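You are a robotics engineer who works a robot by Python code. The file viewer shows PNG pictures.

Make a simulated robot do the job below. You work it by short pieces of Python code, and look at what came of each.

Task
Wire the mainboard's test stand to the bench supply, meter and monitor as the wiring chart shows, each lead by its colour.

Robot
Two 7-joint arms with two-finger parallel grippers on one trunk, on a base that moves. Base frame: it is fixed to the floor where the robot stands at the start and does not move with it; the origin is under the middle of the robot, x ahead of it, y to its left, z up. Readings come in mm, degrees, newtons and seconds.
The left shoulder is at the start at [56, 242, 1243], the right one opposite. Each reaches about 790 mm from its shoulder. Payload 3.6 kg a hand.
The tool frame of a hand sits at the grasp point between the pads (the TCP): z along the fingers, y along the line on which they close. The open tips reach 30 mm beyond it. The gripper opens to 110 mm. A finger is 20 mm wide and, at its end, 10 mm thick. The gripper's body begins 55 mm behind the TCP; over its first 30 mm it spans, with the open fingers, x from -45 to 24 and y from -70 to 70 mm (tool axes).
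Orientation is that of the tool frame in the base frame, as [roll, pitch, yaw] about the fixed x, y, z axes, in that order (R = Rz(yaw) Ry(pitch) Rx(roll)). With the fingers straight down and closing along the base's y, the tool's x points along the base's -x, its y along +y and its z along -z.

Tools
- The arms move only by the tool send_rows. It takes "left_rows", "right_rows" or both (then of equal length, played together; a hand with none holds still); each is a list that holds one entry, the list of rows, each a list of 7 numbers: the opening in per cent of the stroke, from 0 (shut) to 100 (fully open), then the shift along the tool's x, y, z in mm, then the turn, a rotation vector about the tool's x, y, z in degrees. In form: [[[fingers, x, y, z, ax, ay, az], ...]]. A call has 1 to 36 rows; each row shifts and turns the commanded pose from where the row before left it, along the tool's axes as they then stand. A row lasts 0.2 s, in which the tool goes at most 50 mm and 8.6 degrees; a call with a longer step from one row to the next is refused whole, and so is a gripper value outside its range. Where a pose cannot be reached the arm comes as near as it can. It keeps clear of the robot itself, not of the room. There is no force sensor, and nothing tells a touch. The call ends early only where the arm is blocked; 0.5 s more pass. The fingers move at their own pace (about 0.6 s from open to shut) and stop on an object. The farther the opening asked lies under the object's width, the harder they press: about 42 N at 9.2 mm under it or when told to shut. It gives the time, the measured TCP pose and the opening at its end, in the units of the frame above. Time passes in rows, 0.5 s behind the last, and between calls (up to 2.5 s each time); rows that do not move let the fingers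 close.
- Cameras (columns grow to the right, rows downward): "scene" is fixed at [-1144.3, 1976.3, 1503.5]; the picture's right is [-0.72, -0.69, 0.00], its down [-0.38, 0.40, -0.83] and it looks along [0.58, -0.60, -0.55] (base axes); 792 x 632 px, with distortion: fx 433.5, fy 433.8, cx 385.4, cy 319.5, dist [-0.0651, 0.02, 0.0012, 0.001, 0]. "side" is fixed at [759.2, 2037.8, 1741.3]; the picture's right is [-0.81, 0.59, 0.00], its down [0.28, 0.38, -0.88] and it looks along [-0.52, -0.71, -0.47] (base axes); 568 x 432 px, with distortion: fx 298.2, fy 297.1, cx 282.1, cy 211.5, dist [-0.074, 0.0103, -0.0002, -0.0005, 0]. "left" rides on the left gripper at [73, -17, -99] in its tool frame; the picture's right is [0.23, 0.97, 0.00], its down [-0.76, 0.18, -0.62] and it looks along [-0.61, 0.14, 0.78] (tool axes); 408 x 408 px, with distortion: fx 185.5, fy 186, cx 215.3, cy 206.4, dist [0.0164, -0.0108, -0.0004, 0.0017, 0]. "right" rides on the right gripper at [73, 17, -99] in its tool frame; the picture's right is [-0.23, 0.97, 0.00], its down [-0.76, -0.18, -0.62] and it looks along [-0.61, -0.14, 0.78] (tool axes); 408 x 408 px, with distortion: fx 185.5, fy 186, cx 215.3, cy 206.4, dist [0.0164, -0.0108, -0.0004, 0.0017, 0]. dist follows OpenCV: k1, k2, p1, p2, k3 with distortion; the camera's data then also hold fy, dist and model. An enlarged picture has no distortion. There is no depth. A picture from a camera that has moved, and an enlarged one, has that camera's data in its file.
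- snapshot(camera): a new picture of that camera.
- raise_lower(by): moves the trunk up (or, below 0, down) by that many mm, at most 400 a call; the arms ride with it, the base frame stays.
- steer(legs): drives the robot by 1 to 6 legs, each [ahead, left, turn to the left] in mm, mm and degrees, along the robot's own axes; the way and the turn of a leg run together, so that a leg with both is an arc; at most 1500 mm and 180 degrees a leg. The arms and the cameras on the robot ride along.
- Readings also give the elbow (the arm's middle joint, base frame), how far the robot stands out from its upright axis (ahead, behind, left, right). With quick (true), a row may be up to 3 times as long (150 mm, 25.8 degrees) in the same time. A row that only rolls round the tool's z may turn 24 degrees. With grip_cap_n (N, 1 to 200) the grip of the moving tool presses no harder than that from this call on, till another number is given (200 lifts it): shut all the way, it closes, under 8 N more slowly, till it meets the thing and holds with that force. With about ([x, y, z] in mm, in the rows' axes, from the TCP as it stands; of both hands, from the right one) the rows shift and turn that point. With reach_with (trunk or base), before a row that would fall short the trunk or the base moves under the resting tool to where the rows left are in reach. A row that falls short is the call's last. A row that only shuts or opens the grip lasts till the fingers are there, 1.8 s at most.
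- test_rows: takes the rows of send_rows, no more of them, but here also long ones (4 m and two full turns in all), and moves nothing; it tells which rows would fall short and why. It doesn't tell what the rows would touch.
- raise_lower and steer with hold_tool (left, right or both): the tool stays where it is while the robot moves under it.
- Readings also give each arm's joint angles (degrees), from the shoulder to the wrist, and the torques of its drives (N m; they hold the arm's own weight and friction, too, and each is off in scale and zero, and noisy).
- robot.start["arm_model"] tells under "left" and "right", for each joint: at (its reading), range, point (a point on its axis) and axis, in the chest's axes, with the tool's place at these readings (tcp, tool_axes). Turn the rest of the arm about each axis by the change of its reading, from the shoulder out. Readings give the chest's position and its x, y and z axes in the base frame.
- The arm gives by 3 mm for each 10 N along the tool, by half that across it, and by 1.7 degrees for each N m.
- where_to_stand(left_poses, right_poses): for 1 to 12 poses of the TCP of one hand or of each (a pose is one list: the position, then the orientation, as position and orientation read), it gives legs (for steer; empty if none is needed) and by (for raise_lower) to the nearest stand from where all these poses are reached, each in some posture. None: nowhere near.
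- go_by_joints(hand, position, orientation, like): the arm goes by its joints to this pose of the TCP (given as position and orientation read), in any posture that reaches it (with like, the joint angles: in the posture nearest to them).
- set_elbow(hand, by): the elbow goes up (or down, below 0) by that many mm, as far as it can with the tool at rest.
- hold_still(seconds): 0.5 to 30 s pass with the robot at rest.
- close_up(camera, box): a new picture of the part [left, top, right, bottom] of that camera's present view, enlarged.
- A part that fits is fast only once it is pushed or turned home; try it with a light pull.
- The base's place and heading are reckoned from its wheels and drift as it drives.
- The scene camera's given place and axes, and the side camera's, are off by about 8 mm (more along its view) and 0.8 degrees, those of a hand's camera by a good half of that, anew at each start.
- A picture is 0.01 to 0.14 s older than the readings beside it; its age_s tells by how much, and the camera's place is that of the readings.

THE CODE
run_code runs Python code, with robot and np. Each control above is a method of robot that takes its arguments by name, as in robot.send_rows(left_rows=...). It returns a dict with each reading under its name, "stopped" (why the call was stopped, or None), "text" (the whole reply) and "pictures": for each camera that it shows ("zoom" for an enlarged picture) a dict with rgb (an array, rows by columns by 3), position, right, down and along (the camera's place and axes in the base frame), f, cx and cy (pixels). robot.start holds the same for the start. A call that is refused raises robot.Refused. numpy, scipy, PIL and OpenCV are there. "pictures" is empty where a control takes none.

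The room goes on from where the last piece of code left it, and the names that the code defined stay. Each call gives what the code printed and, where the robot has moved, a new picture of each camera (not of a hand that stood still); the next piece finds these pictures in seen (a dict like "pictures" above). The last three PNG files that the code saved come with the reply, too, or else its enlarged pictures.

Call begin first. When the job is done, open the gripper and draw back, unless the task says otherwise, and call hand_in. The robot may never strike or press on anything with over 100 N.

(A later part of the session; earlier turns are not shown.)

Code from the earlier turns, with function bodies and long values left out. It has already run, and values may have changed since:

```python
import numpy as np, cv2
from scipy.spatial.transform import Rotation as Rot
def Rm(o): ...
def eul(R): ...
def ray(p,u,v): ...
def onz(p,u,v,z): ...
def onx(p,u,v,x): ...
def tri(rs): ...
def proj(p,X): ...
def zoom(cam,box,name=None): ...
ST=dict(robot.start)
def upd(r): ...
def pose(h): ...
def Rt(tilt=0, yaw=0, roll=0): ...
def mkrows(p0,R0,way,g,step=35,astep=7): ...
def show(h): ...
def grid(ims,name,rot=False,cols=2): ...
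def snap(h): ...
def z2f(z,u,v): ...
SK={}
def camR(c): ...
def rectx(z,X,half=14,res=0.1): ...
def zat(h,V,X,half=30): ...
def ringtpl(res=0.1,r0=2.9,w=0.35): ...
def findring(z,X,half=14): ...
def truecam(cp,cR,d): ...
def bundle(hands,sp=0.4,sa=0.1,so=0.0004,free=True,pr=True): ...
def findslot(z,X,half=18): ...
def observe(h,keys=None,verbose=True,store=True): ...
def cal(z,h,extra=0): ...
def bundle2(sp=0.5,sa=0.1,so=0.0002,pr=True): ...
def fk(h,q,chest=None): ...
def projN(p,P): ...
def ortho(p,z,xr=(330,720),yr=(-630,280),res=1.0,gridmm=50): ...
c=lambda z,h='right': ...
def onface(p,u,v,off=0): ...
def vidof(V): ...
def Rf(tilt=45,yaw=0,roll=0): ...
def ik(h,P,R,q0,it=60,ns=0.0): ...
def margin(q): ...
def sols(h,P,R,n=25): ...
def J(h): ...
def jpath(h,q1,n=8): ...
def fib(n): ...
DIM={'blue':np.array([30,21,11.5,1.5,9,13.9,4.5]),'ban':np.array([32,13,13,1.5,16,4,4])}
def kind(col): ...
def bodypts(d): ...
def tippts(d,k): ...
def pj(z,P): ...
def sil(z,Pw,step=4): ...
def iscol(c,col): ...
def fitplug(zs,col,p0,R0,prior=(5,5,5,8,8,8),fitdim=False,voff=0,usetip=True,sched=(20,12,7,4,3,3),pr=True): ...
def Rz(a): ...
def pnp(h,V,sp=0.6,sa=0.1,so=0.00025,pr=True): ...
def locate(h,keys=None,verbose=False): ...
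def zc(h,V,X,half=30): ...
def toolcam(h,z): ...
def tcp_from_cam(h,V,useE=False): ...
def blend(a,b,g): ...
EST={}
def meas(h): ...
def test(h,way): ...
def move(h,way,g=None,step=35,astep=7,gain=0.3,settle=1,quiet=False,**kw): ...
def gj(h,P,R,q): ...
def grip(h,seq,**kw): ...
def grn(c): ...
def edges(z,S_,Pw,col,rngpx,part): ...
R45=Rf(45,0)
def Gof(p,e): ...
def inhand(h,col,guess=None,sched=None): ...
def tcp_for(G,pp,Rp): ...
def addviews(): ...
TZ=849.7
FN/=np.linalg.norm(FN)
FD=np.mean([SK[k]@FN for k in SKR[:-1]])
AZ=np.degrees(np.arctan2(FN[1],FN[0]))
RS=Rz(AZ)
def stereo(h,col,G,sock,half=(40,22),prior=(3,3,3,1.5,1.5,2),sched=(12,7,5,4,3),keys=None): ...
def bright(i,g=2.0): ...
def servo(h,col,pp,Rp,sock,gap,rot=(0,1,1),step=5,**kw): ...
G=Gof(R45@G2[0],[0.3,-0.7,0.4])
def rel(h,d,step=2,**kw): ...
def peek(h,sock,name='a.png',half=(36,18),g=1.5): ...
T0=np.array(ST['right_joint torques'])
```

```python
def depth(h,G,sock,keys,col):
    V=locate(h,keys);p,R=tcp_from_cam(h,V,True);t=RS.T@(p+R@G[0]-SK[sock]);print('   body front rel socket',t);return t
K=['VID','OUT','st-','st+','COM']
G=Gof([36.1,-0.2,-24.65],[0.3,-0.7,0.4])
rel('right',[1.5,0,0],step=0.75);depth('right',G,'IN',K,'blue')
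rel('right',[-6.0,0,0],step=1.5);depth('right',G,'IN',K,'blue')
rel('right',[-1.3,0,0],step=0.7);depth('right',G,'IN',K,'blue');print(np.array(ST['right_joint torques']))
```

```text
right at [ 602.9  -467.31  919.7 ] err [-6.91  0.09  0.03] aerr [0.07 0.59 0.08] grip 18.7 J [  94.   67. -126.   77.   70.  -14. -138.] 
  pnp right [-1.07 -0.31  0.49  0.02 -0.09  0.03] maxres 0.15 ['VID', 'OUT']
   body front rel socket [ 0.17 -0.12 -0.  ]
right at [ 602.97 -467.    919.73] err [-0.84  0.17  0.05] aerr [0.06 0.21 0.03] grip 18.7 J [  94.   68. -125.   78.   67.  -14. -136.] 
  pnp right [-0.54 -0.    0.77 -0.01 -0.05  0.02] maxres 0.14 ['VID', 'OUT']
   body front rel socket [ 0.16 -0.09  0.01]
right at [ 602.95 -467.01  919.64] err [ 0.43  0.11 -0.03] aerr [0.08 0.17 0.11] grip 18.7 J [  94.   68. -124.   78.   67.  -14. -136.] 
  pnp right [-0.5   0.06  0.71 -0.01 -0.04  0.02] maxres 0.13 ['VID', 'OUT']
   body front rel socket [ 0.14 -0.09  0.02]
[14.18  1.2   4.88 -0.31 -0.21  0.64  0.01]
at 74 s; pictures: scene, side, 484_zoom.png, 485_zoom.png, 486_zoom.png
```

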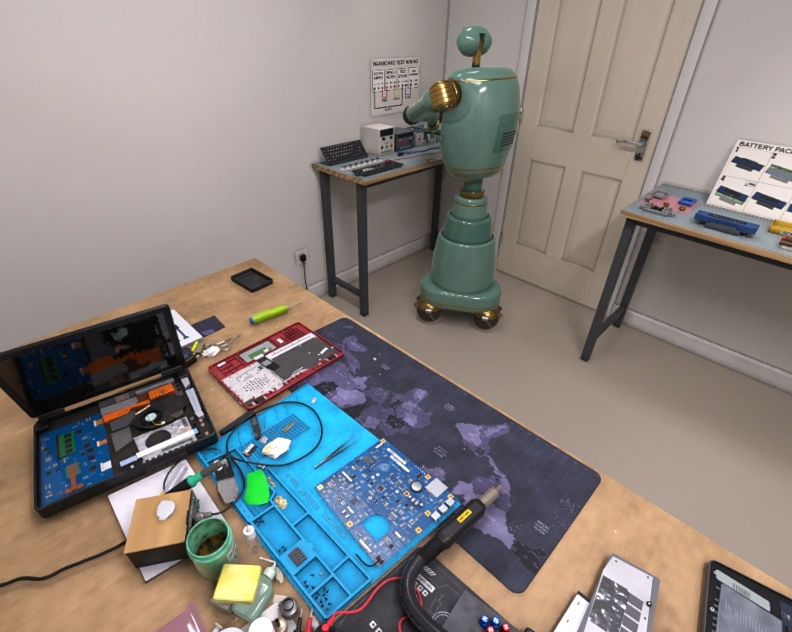

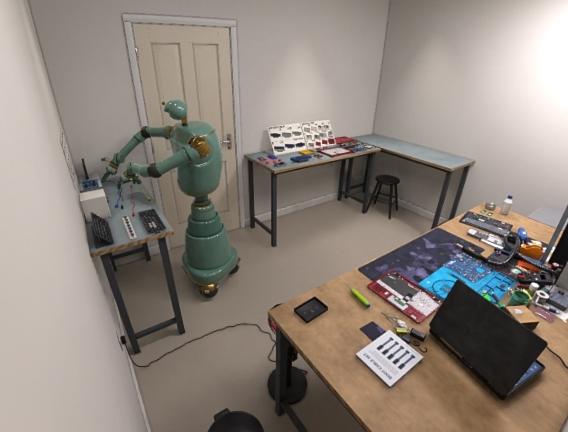

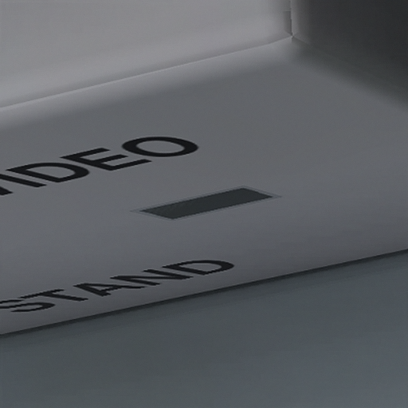

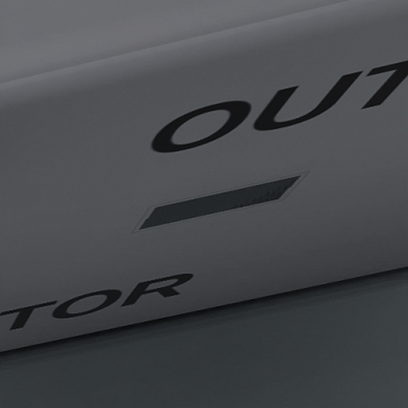

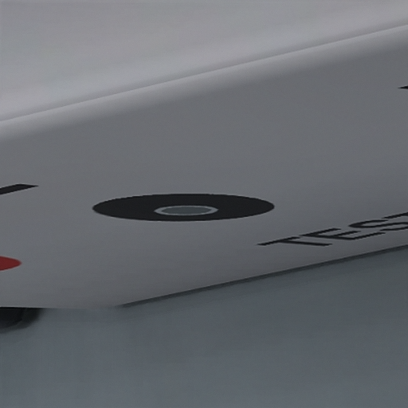

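```python
rel('right',[-0.8,0,0],step=0.8);depth('right',G,'IN',K,'blue')
rel('right',[1.4,0,0],step=0.8)
grip('right',[10,16,20,26,32,32])
rel('right',[-12,0,22],step=8,gain=0.3)
peek('right','IN','b.png',half=(45,18))
rel('right',[-50,0,70],step=20,gain=0.3)
move('left',[([470,-60,1040],Rt(25,-45)),([480,-20,1080],Rt(0,0))]);show('left')
Vl=snap('left');Vr=snap('right')
grid([ortho(cal(Vl,'left'),TZ+4),ortho(cal(Vr,'right'),TZ+4)],'a.png',cols=1)
```

```text
right at [ 603.27 -466.8   918.98] err [ 1.55  0.29 -0.69] aerr [ 0.06 -0.09  0.04] grip 18.7 J [  93.   68. -124.   78.   66.  -14. -135.] 
  pnp right [-0.14  0.64 -0.29 -0.03 -0.06  0.17] maxres 0.34 ['VID', 'OUT']
   body front rel socket [ 0.11 -0.09 -0.02]
right at [ 603.3  -466.78  919.07] err [ 0.18  0.36 -0.61] aerr [ 0.01 -0.06  0.08] grip 18.7 J [  93.   68. -124.   78.   66.  -14. -135.] 
right grip 35.1 [603.2, -468.1, 918.7]
right at [ 592.09 -467.52  941.67] err [ 0.96 -0.84 -0.01] aerr [ 0.1  -0.05  0.05] grip 35.1 J [  97.   72. -124.   83.   68.  -18. -136.] 
right at [ 541.54 -465.16 1010.2 ] err [ 0.09 -0.16 -1.48] aerr [ 0.05 -0.04  0.18] grip 35.1 J [ 107.   88. -120.  100.   74.  -35. -141.] 
left at [ 478.14  -20.78 1080.72] err [-1.86 -0.78  0.72] aerr [-0.   -0.17 -0.16] grip 110.0 J [ 103.   -2.  -94.   79.  131. -105.  114.] 
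left pos [ 477.9  -20.5 1080. ] ori [179.9   0.2 179.8] grip 110.0 J [ 103.4   -2.4  -94.4   78.9  131.3 -105.1  113.8] elbow [403.4, 258.6, 1285.1]
at 83 s; pictures: scene, right, left, side, b.png, a.png
```

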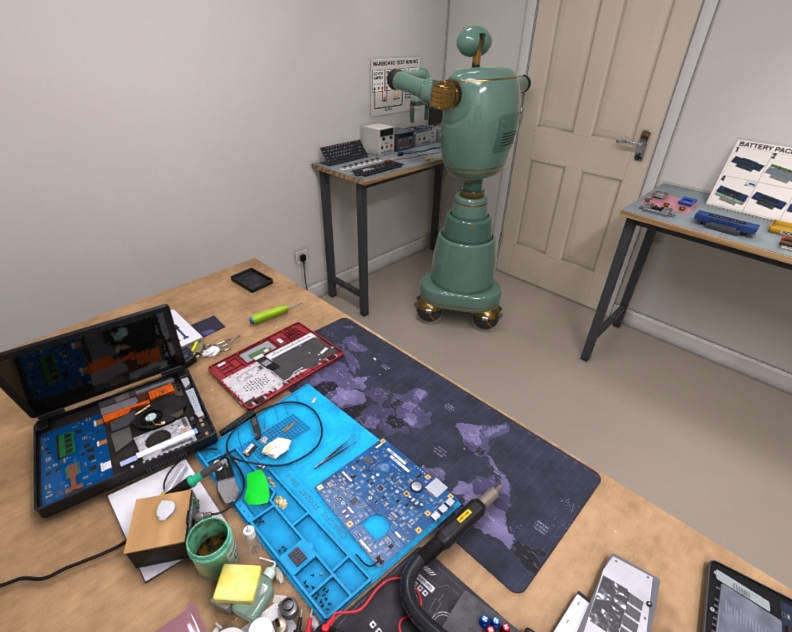

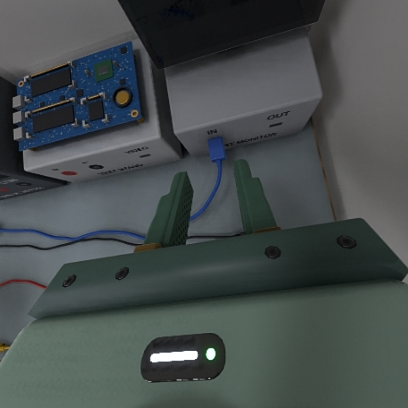

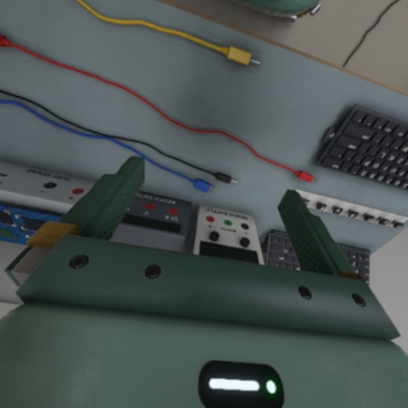

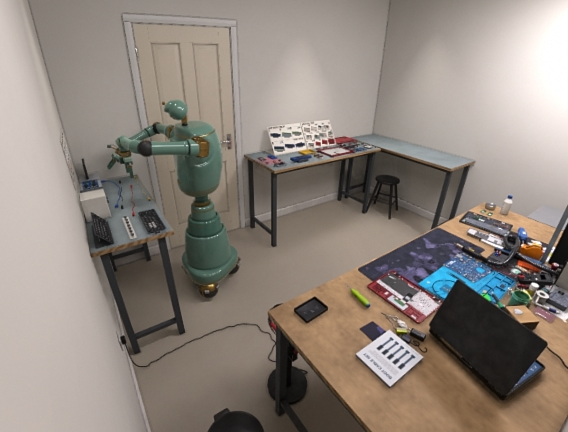

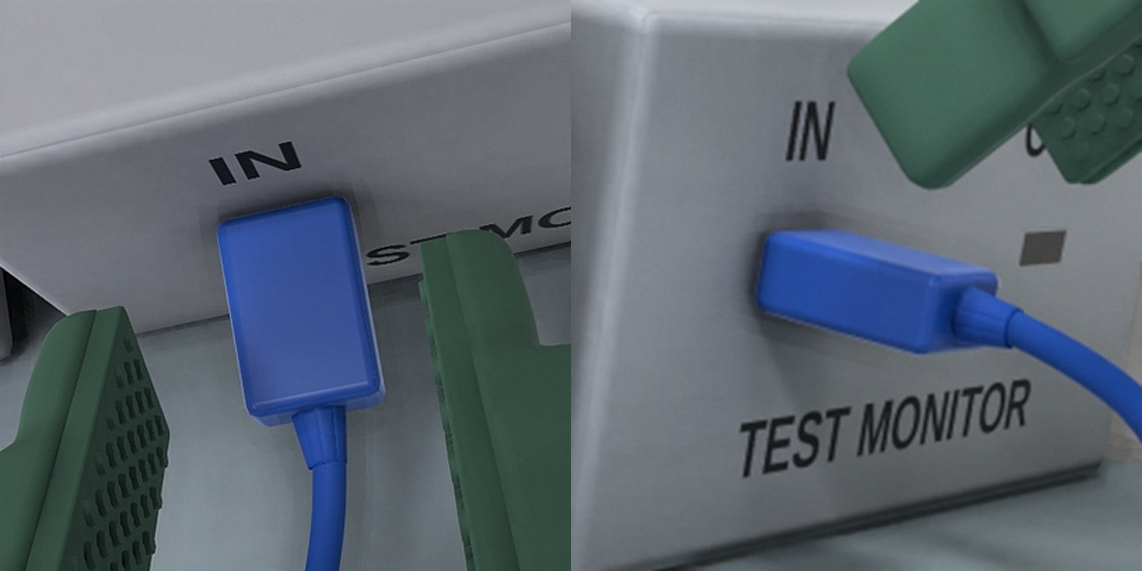

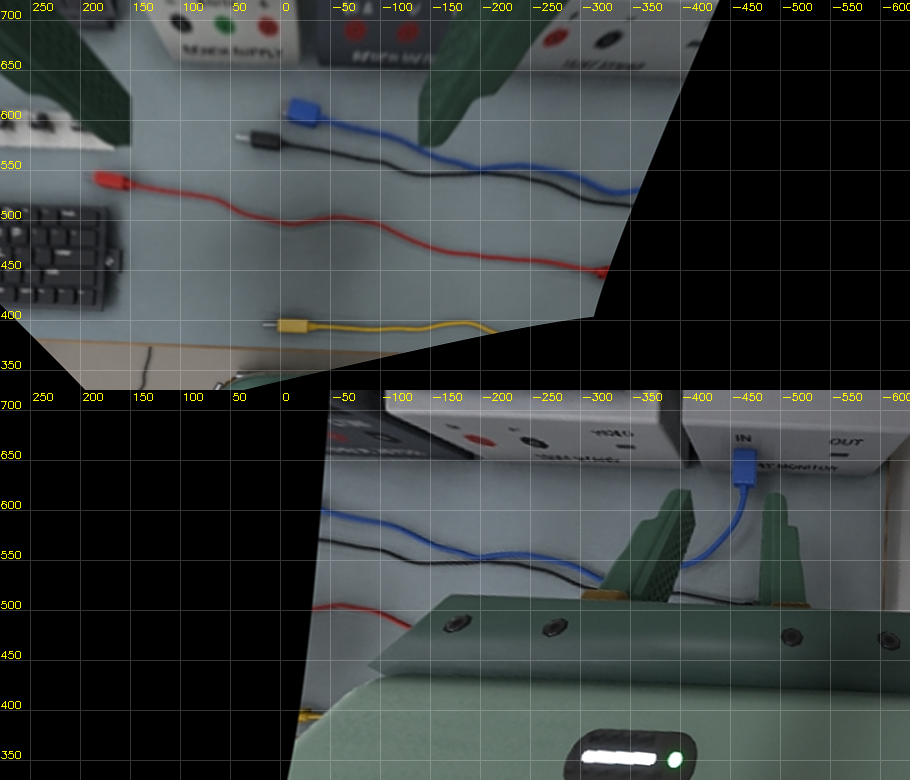

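```python
Rk=Rt(15,AZ-90)
way=[([520,0,1000],Rt(10,-50)),([525,25,935],Rk)]
print(test('left',way));move('left',way);show('left')
def ontable(h,col,xy,yaw,half=36,sched=(30,20,12,7,4,3),V=None):
    V=V or locate(h);H=DIM[kind(col)][2]
    p0=np.array([xy[0],xy[1],TZ+H/2]);z=zc(h,V,p0+Rz(yaw)@[-8,0,0],half)
    p,R,_,ims=fitplug([z],col,p0,Rz(yaw),prior=(8,8,0.1,0.3,0.3,10),sched=sched)
    return p,eul(R)[2],ims[0]
DIM['ban']=np.array([29.5,12.6,13,1.7,16.2,4,4])
Vl=locate('left')
pk,yk,i1=ontable('left','black',(581,30),82,V=Vl);pb,yb,i2=ontable('left','blue',(611,-9),77,V=Vl)
grid([i1,i2],'a.png')
```

```text
every row is in reach
left at [524.57  24.49 935.27] err [-0.43 -0.51  0.27] aerr [ 0.03 -0.07  0.19] grip 110.0 J [ 73.  10. -80.  78. 101. -92.   1.] 
left pos [522.7  23.7 935.5] ori [179.9  15.1  88. ] grip 110.0 J [ 73.    9.9 -80.3  78.2 101.  -92.    0.8] elbow [383.5, 327.7, 1128.7]
  pnp left [-1.04 -0.19  0.03 -0.1  -0.09 -0.03] maxres 0.4 ['supE', 'sup+', 'V']
plug black p [579.65  31.59 856.22] eul [ 0.09  0.05 84.08] n [(0, 0, 67), (0, 1, 27)] med res px 0.81 
plug blue p [610.26  -6.83 855.65] eul [-0.01  0.   74.87] n [(0, 0, 61), (0, 1, 34)] med res px 0.13
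at 87 s; pictures: scene, left, side, a.png
```

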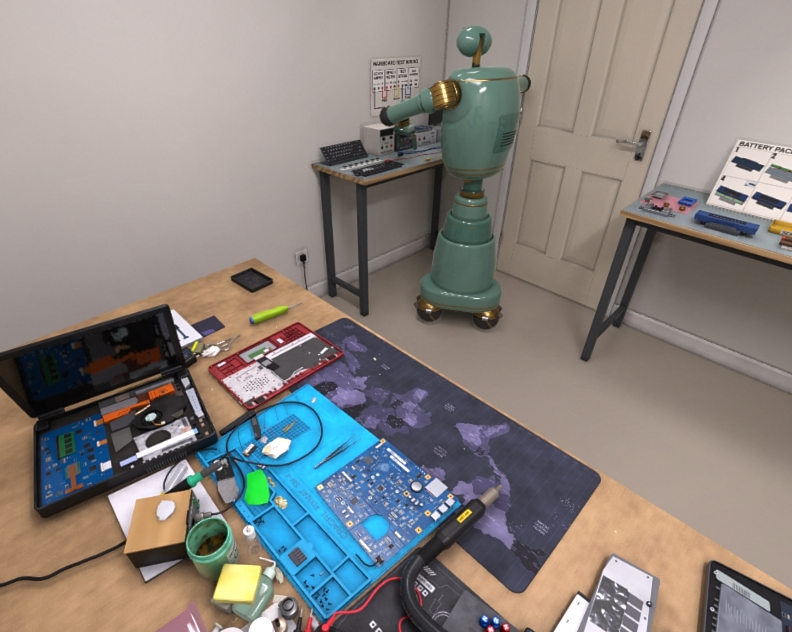

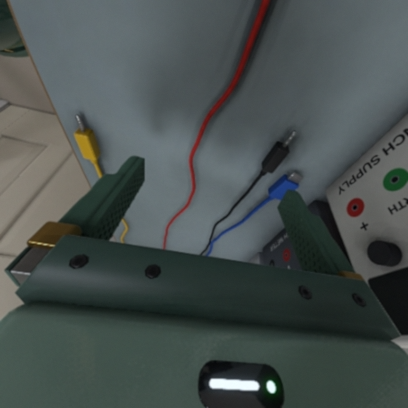

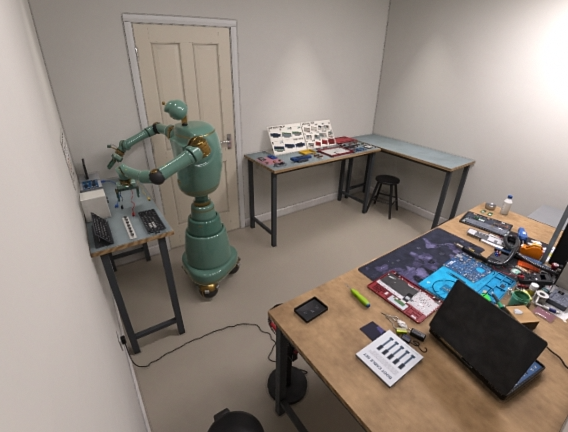

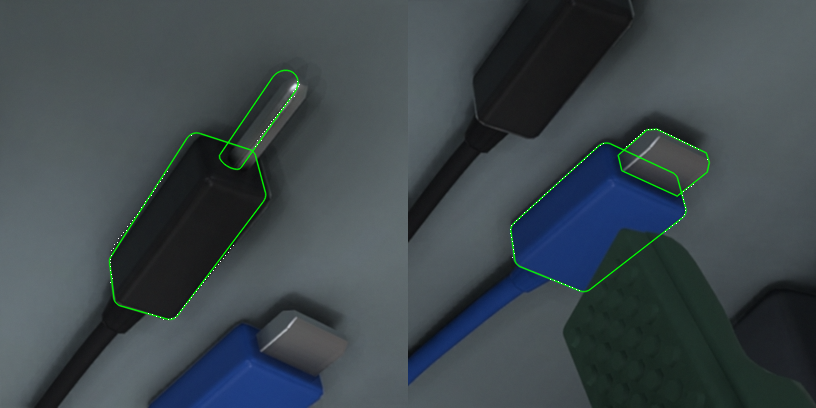

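```python
Cc=np.array([590,13,TZ+3.0])
Pk=Cc-Rk@[0,55,30];Pk[2]=TZ+3+31.6;print(Pk)
move('left',[(Pk+[0,0,25],Rk)],step=15)
move('left',[(Pk,Rk)],step=7)
Va=snap('left')
move('left',[(Pk+[-45,2,0],Rk)],step=7)
move('left',[(Pk+[-41,2,0],Rk),(Pk+[-41,2,50],Rk)],step=12)
Vl=locate('left')
grid([Va['rgb'],ortho(cal(Vl,'left',Vl['E']),TZ+5,xr=(460,664),yr=(-120,84),res=0.5)],'a.png')
```

```text
[535.34  22.88 884.3 ]
left at [534.28  23.43 909.09] err [-1.06  0.55 -0.21] aerr [0.06 0.21 0.02] grip 110.0 J [ 71.   8. -80.  72.  99. -90.  -4.] 
left at [535.47  23.16 883.86] err [ 0.13  0.28 -0.44] aerr [ 0.09  0.1  -0.  ] grip 110.0 J [ 68.   7. -80.  69.  96. -87.  -8.] 
left at [490.89  25.27 883.97] err [ 0.55  0.39 -0.33] aerr [0.1  0.09 0.1 ] grip 110.0 J [ 67.  12. -83.  82.  93. -87.   2.] 
left at [495.38  24.18 935.75] err [ 1.04 -0.71  1.45] aerr [0.02 0.08 0.02] grip 110.0 J [ 72.  12. -82.  86. 100. -92.   7.] 
  pnp left [-0.19 -0.82  0.18  0.06 -0.03 -0.05] maxres 0.14 ['sup+']
at 93 s; pictures: scene, left, side, a.png
```

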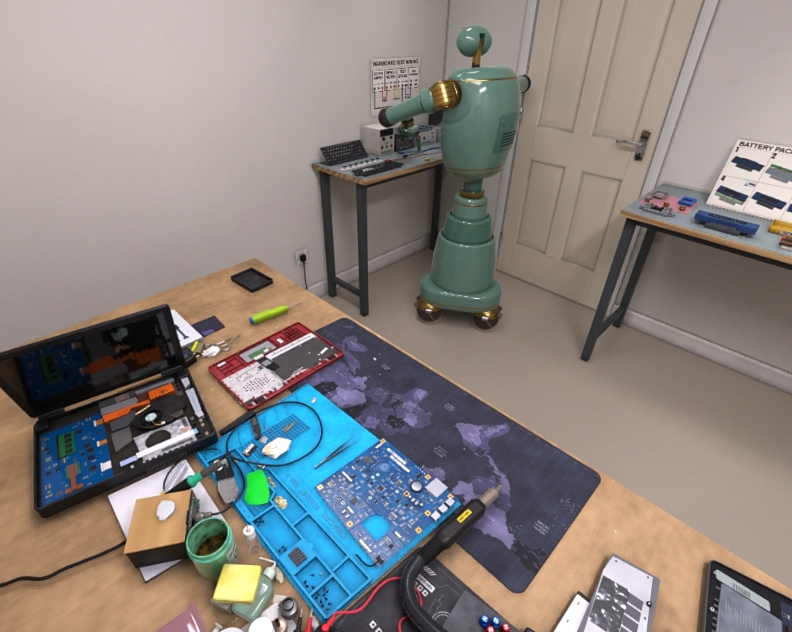

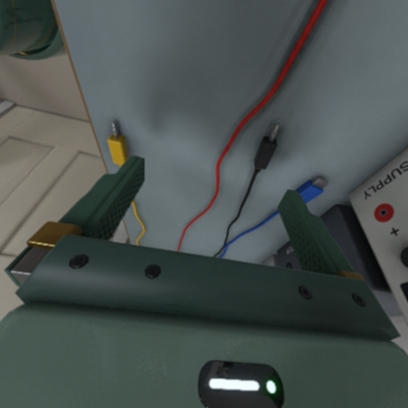

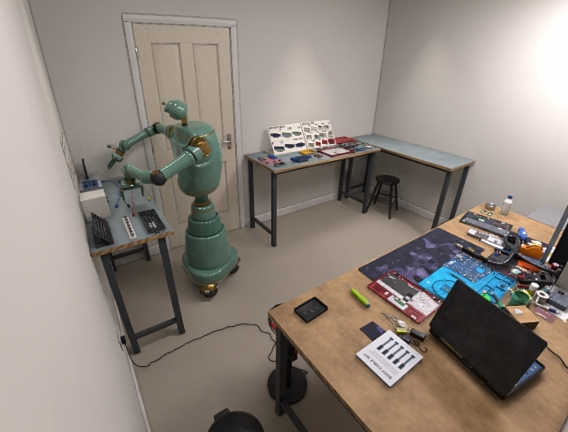

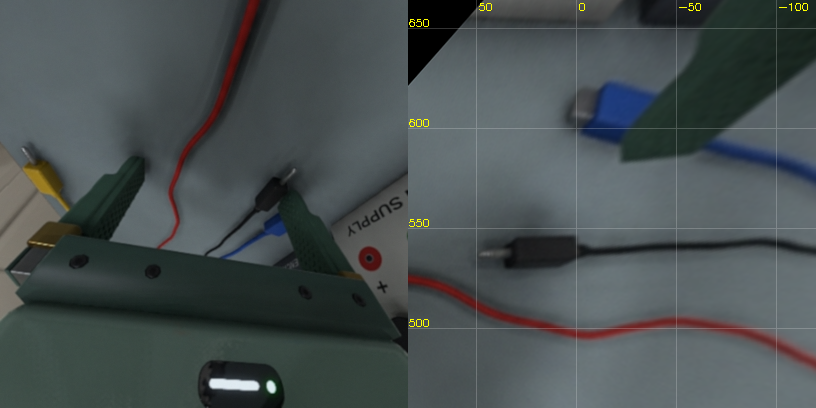

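```python
Rk=Rt(5,70-180);nb=Rz(70)@[0,-1,0]
cen=pb+Rz(yb)@[-17,0,0]
Cc=cen+nb*14.5;Pk=Cc-Rk@[0,55,30];Pk[2]=TZ+5.3+30.8;print(cen,Pk,Rk[:,1],nb)
way=[(Pk+[0,0,45],Rk),(Pk+[0,0,20],Rk)]
print(test('left',way+[(Pk,Rk)]));move('left',way,step=15)
move('left',[(Pk,Rk)],step=7)
Va=snap('left')
move('left',[(Pk-nb*27,Rk)],step=6)
move('left',[(Pk-nb*23,Rk),(Pk-nb*23+[0,0,50],Rk)],step=12)
move('left',[([500,60,980],Rt(15,-90))])
Vl=locate('left')
grid([Va['rgb'],ortho(cal(Vl,'left',Vl['E']),TZ+5,xr=(460,664),yr=(-120,84),res=0.5)],'a.png')
```

```text
[605.83 -23.25 855.65] [568.66  -6.94 885.8 ] [ 0.94 -0.34  0.  ] [ 0.94 -0.34  0.  ]
every row is in reach
left at [568.62  -6.54 905.47] err [-0.04  0.4  -0.33] aerr [ 0.2  -0.08 -0.15] grip 110.0 J [ 75. -10. -81.  43. 100. -97. -28.] 
left at [567.6   -6.77 886.3 ] err [-1.07  0.17  0.5 ] aerr [ 0.21 -0.1  -0.21] grip 110.0 J [ 73. -11. -81.  39.  98. -94. -32.] 
left at [542.89   0.99 886.76] err [-0.4  -1.31  0.96] aerr [ 0.12 -0.21 -0.15] grip 110.0 J [ 72.  -4. -83.  55.  98. -96. -22.] 
left at [547.01   1.56 935.9 ] err [-0.04  0.63  0.1 ] aerr [ 0.21 -0.1  -0.15] grip 110.0 J [  76.   -3.  -81.   59.  104. -103.  -17.] 
left at [499.7   60.03 979.69] err [-0.3   0.03 -0.31] aerr [-0.38  0.12  0.11] grip 110.0 J [ 76.  19. -78.  94. 106. -97.  11.] 
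  pnp left [ 0.28  0.4   0.35 -0.11  0.07 -0.03] maxres 0.62 ['sup-', 'supE', 'sup+', 'V', 'COM']
at 101 s; pictures: scene, left, side, a.png
```

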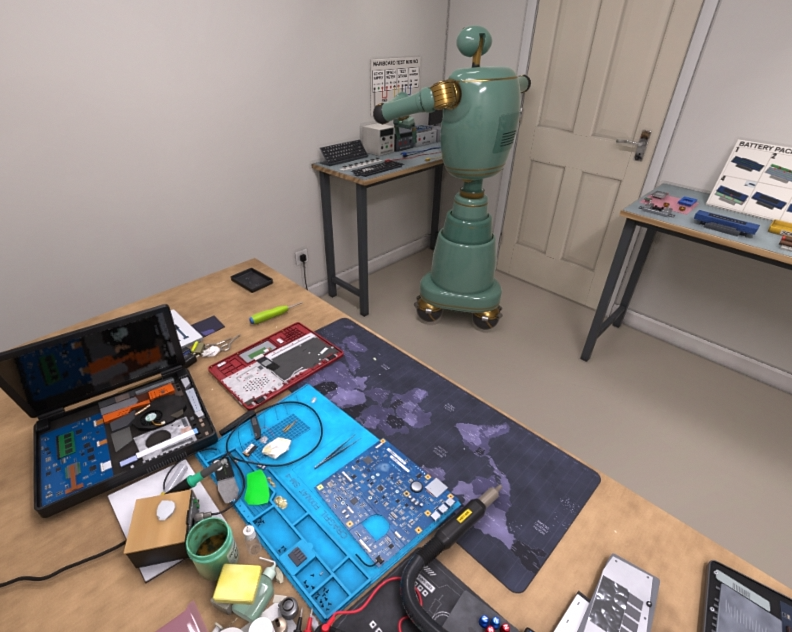

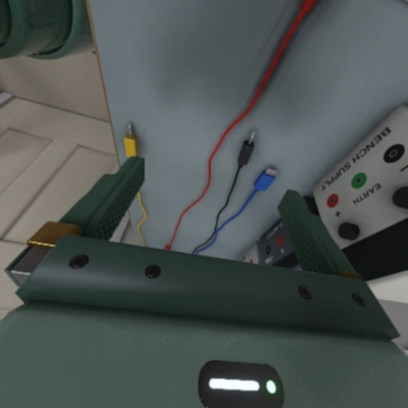

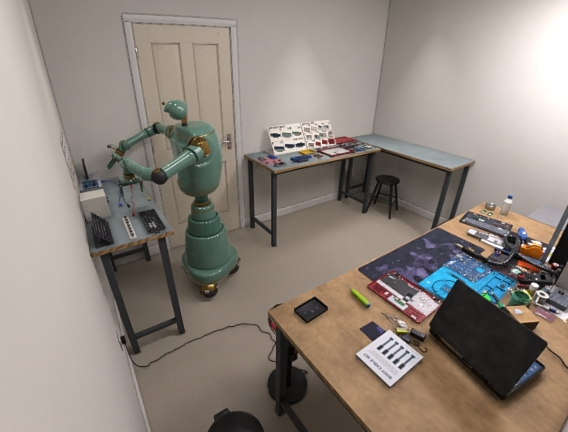

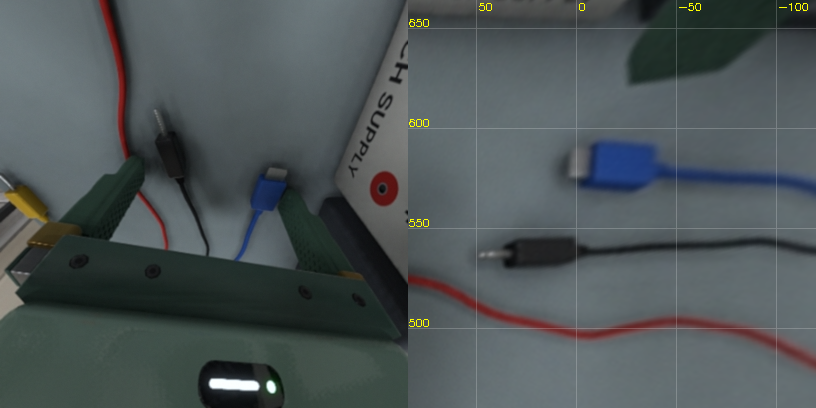

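```python
pb,yb,i2=ontable('left','blue',(581,-5),87,V=Vl)
move('left',[([490,170,1000],Rt(28,-75))])
def grasp_pose(p,yaw,col,gyaw=None,back=33.3,clear=1.2):
    gyaw=yaw if gyaw is None else gyaw
    cen=p+Rz(yaw)@[-15,0,0];P=cen+Rz(gyaw)@[15-back,0,0];P[2]=TZ+28.3+clear
    return P,Rf(45,gyaw)
def railgap(P,R):
    return min(FD-(P+R@[x,y,z])@FN for x in(-24,24) for y in(-70,70) for z in(-55,-85))
Pg,Rg=grasp_pose(pb,yb,'blue',80);print(Pg,railgap(Pg,Rg))
insV=SK['VID']-FN*(35+9+15)+[0,0,24.5]
way=[([530,-250,1010],Rf(45,20)),(Pg+[-30,0,80],Rg),(Pg,Rg)]
print(test('right',way))
print(test('right',way+[(Pg+[-30,-20,60],Rg),([520,-220,950],Rf(45,40)),(insV,Rf(45,AZ))]))
def follow(h,q,way,p0,R0,ns=8,pr=True):
    q=np.array(q,float);mm=99
    for P1,R1 in way:
        P1=np.array(P1,float);rv=Rot.from_matrix(R1@R0.T).as_rotvec();n=int(max(2,np.linalg.norm(P1-p0)/40,np.degrees(np.linalg.norm(rv))/10))
        for s in np.linspace(0,1,n+1)[1:]:
            q,ok=ik(h,p0+(P1-p0)*s,Rot.from_rotvec(rv*s).as_matrix()@R0,q,it=16,ns=ns);mm=min(mm,margin(q))
            if not ok: print('fail',np.round(q));return q
        p0,R0=P1,R1
        if pr: print(np.round(P1),np.round(q),round(mm),np.round(fk(h,q)[2][3]))
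    return q
follow('right',J('right'),way,*EST['right']);
```

```text
plug blue p [582.06  -4.9  855.65] eul [ 0.01 -0.02 85.61] n [(0, 0, 70), (0, 1, 32)] med res px 0.16 
left at [ 489.67  169.91 1000.49] err [-0.33 -0.09  0.49] aerr [-0.04 -0.09 -0.08] grip 110.0 J [ 67.  44. -69. 113. 102. -84.  12.] 
[577.74 -37.87 879.2 ] 10.933184232207964
right hand would fall short: row 10, 11, 12, 13 (row 10: joint 3, 7 at its end (1 is at the shoulder); short by 6.0 mm and 2.0 degrees; another posture of the arm reaches the last pose; with reach_with the robot looks for a place from which the rows are in reach)
right hand would fall short: row 10, 11, 12, 13 (row 10: joint 3, 7 at its end (1 is at the shoulder); short by 6.0 mm and 2.0 degrees; another posture of the arm reaches the last pose; with reach_with the robot looks for a place from which the rows are in reach)
[ 530. -250. 1010.] [  79.   77.  -91.  122.   59.  -46. -124.] 22 [ 192. -480. 1214.]
fail [  79.   59.  -94.  109.   90.  -36. -172.]
at 102 s; pictures: scene, left, side, 559_zoom.png
```

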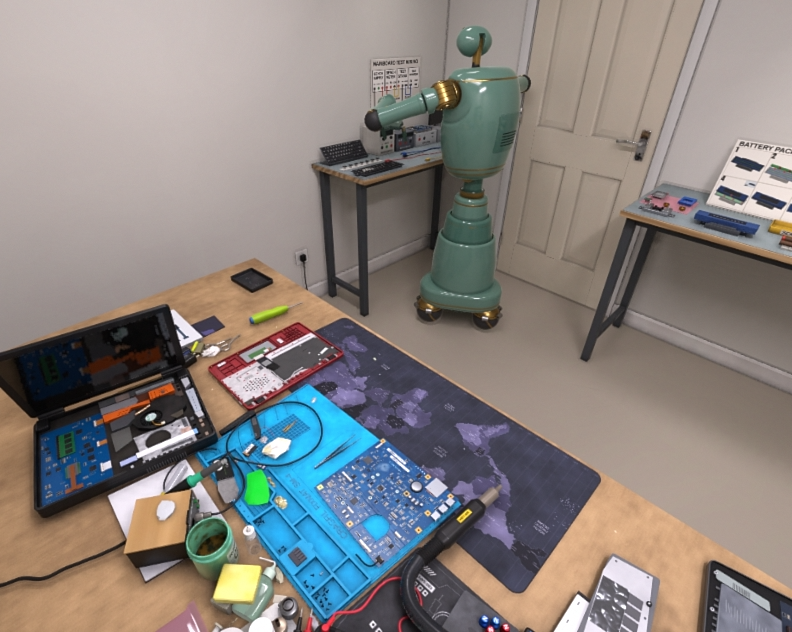

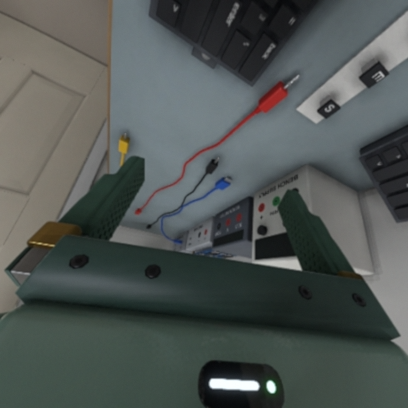

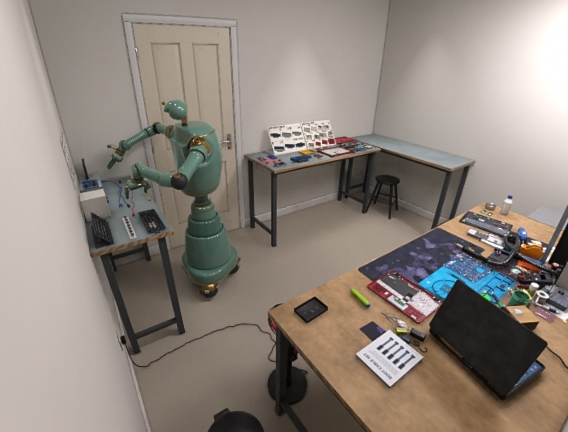

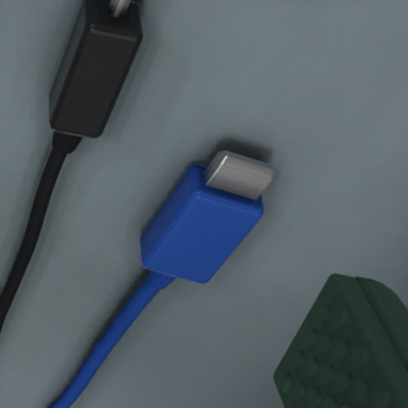

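```python
Ph=np.array([520,-330,1060.]);Rh=Rf(45,20)
q1,ok=ik('right',Ph,Rh,[85,75,-95,110,-110,40,-10],ns=6);print(ok,np.round(q1))
jpath('right',q1,6)
way1=[(Pg+[-30,0,80],Rg),(Pg,Rg),(Pg+[-30,-20,60],Rg),([520,-220,950],Rf(45,40)),(insV,Rf(45,AZ)),(insV+FN*25,Rf(45,AZ))]
follow('right',q1,way1,Ph,Rh);
```

```text
True [  81.   88.  -84.  118. -118.   44.    5.]
0.0 tcp [ 542. -466. 1012.] cam [ 523. -483. 1134.] wrist [ 408. -461. 1148.] elb [ 135. -494. 1237.]
0.17 tcp [ 576. -446. 1066.] cam [ 522. -466. 1176.] wrist [ 408. -446. 1155.] elb [ 135. -494. 1237.]
0.33 tcp [ 586. -395. 1110.] cam [ 517. -434. 1205.] wrist [ 407. -431. 1162.] elb [ 135. -494. 1237.]
0.5 tcp [ 571. -337. 1125.] cam [ 512. -396. 1216.] wrist [ 405. -417. 1170.] elb [ 135. -494. 1237.]
0.67 tcp [ 544. -298. 1108.] cam [ 508. -361. 1209.] wrist [ 402. -403. 1178.] elb [ 134. -494. 1237.]
0.83 tcp [ 523. -296. 1077.] cam [ 507. -344. 1191.] wrist [ 399. -389. 1186.] elb [ 134. -495. 1237.]
1.0 tcp [ 520. -330. 1060.] cam [ 509. -352. 1182.] wrist [ 394. -376. 1194.] elb [ 133. -495. 1237.]
[548. -38. 959.] [ 72.  43. -84.  93. -92.  51. -57.] 26 [ 325. -373. 1147.]
[578. -38. 879.] [ 64.  34. -82.  74. -86.  50. -73.] 26 [ 333. -333. 1104.]
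[548. -58. 939.] [ 69.  44. -82.  91. -90.  51. -63.] 26 [ 315. -380. 1136.]
[ 520. -220.  950.] [  59.   72.  -77.  113. -122.   33.   -3.] 26 [ 198. -472. 1175.]
[ 583. -364.  919.] [  44.   68.  -60.   98. -157.   45.   39.] 7 [ 195. -463. 1143.]
[ 608. -365.  919.] [  48.   64.  -61.   92. -153.   44.   35.] 7 [ 213. -453. 1136.]
at 102 s; pictures: none, as the robot has not moved
```

```python
move('right',[([510,-440,1040],Rf(45,0))])
gj('right',Ph,Rh,q1)
print(test('right',way1))
```

```text
right at [ 510.61 -439.59 1039.23] err [ 0.61  0.41 -0.77] aerr [-0.24  0.09  0.02] grip 35.1 J [ 109.   95. -115.  112.   75.  -44. -140.] 
right pos [ 520.4 -330.5 1061. ] ori [-179.8  -45.    19.9] grip 35.1 J [ 101.7   88.6 -104.7  118.4 -117.1   44.1    4.8] elbow [131.5, -494.1, 1235.7]
every row is in reach
at 107 s; pictures: scene, right, side
```

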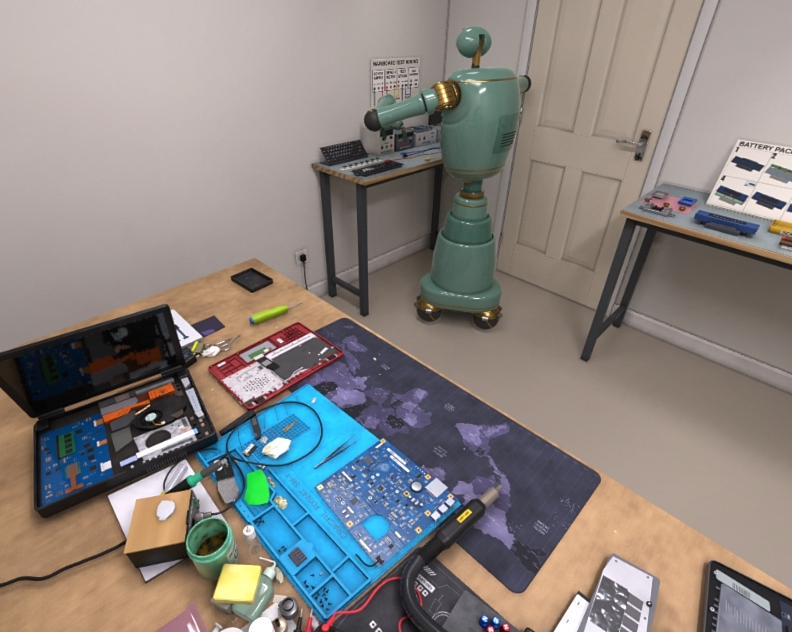

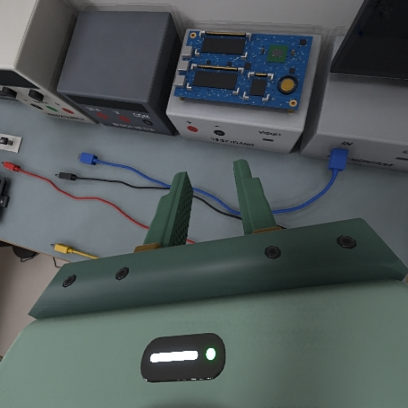

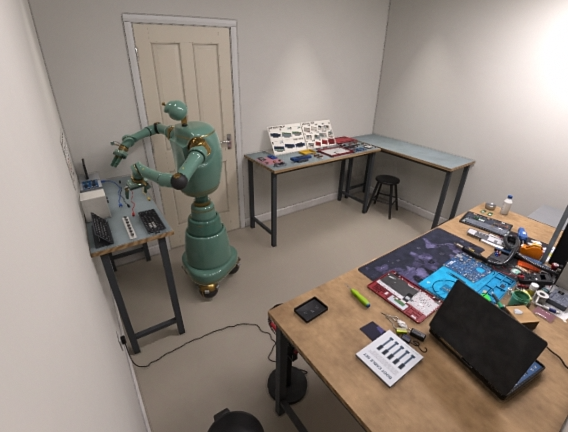

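```python
Vr=locate('right')
move('right',[(Pg+[-30,-10,80],Rg),(Pg+[-5,0,30],Rg)],g=33)
pb,yb,i1=ontable('right','blue',pb,yb,sched=(15,10,7,4,3))
Pg,Rg=grasp_pose(pb,yb,'blue',81,back=32);print(Pg,railgap(Pg,Rg))
move('right',[(Pg+[0,0,15],Rg),(Pg,Rg)],step=6)
Vl=locate('left');Vr=snap('right')
grid([i1,zc('right',Vr,pb+[0,-15,0],45),zc('left',Vl,pb+[0,-15,15],30)['rgb'][::-1,::-1]],'a.png',cols=3)
```

```text
pnp right [ 0.34 -1.27  0.86  0.1   0.05  0.03] maxres 0.71 ['supE', 'sup+', '10A', 'V', 'COM', 'st+', 'st-', 'VID']
right at [573.27 -37.56 907.22] err [ 0.53  0.31 -1.98] aerr [ 0.18 -0.08 -0.11] grip 35.9 J [ 78.  37. -98.  81. -73.  42. -70.] 
  pnp right [ 1.36 -0.21 -0.46 -0.08  0.11  0.01] maxres 0.6 ['sup-', 'supE', 'sup+', '10A']
plug blue p [582.43  -5.1  855.66] eul [-0.77  0.02 85.6 ] n [(0, 0, 113), (0, 1, 50)] med res px 0.19 
[578.62 -36.85 879.2 ] 9.555672551419207
right at [579.75 -38.23 878.49] err [ 1.13 -1.38 -0.71] aerr [ 0.09 -0.05 -0.04] grip 35.9 J [ 73.  33. -96.  73. -70.  44. -79.] 
  pnp left [-0.14  0.35  0.49 -0.06  0.05 -0.02] maxres 0.54 ['supE', 'sup+', '10A', 'V']
at 111 s; pictures: scene, right, side, a.png
```

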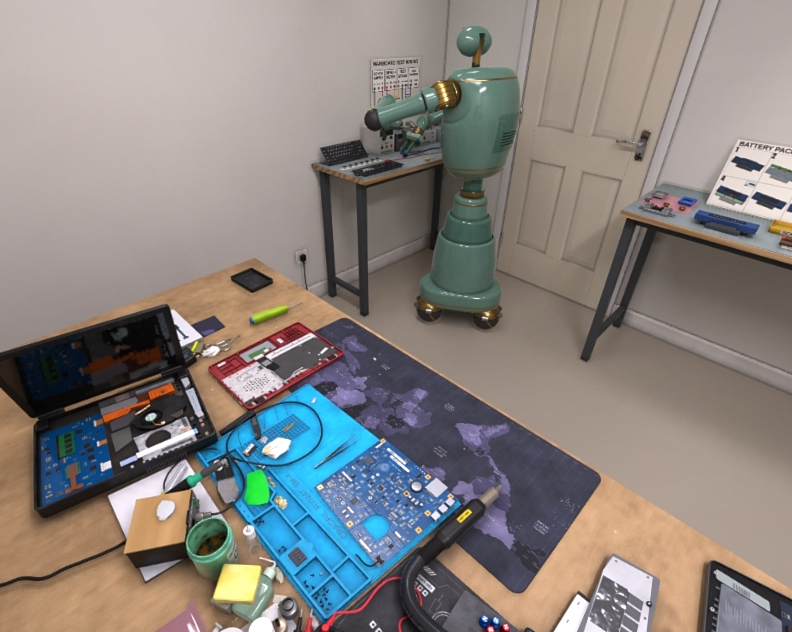

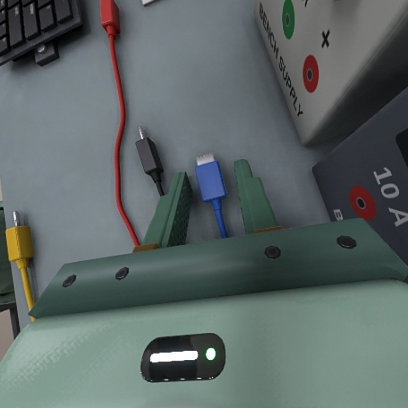

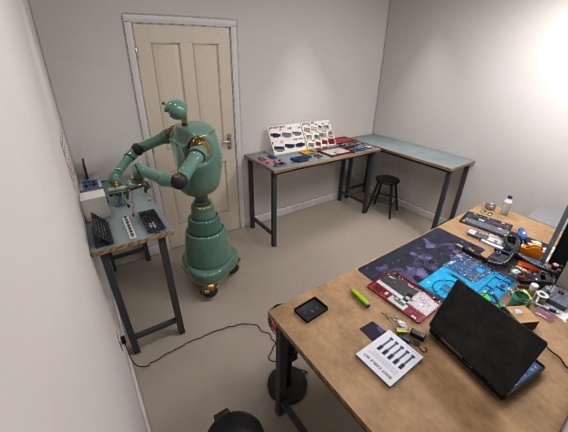

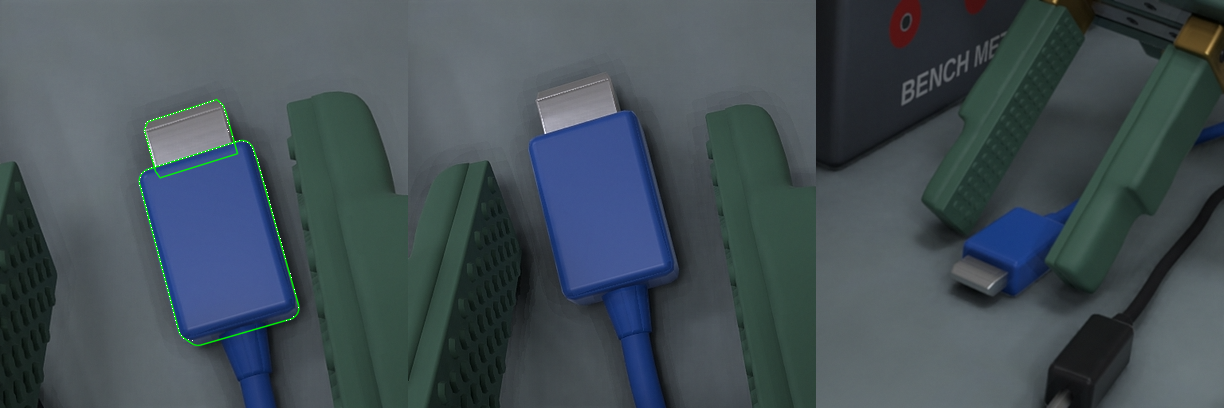

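```python
grip('right',[28,24,20,16,10,0,0])
G,im=inhand('right','blue')
move('right',[(Pg+[-6,0,20],Rg),(Pg+[-12,-10,50],Rf(45,65))],step=12)
G,im2=inhand('right','blue',G)
G=Gof(R45@G[0],[0,-0.5,0.4])
pre=tcp_for(Gof(R45@G[0],[0,0,0]),SK['VID']-FN*(9+18),RS);print(pre[0])
way=[([562,-110,935],Rf(45,35)),([565,-220,935],Rf(45,15)),pre]
print(test('right',way+[(pre[0]+FN*35,pre[1])]))
move('right',way,step=18,astep=5)
way=[([480,20,960],Rt(35,-70)),([490,-110,935],Rt(40,-66))]
print(test('left',way));move('left',way)
G2,pp,Rp,zs=stereo('right','blue',G,'VID',prior=(3,3,3,0.3,1,1.5))
```

```text
right grip 18.9 [579.2, -36.9, 879.0]
in hand (level frame) [ 32.84   0.01 -24.44] eul [1.5  7.03 1.21]
right at [566.76 -47.6  928.15] err [ 0.14 -0.75 -1.05] aerr [-0.14 -0.13 -0.15] grip 18.9 J [  85.   41. -109.   94.  -90.   25.  -28.] 
in hand (level frame) [ 32.71   0.04 -24.38] eul [1.84 7.22 1.27]
[ 582.74 -364.23  918.79]
every row is in reach
right at [ 582.79 -364.48  919.48] err [ 0.05 -0.25  0.69] aerr [-0.09  0.2  -0.03] grip 18.9 J [  68.   70.  -91.   98. -158.   39.   54.] 
every row is in reach
left at [ 489.71 -112.06  934.32] err [-0.29 -2.06 -0.68] aerr [ 0.08 -0.05 -0.12] grip 110.0 J [ 60.   0. -76.  84.  63. -68.  31.] 
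  pnp right [-0.19  0.36 -0.24 -0.03 -0.16  0.06] maxres 1.38 ['st+', 'st-', 'VID']
  pnp left [ 0.78  0.15 -0.43  0.02  0.02  0.04] maxres 1.46 ['10A', 'V', 'st+', 'st-', 'VID']
plug blue p [ 615.8  -365.42  895.11] eul [-0.   -0.1  -2.11] n [(0, 0, 48), (0, 1, 49), (1, 0, 41), (1, 1, 13)] med res px 0.30 
tip rel socket (in,left,up) [-17.63   0.06   0.72] plug eul rel [-0.   -0.1   0.11] | in hand [ 32.98  -0.28 -23.68] [ 0.01 -0.16  0.24]
at 123 s; pictures: scene, right, left, side, a.png
```

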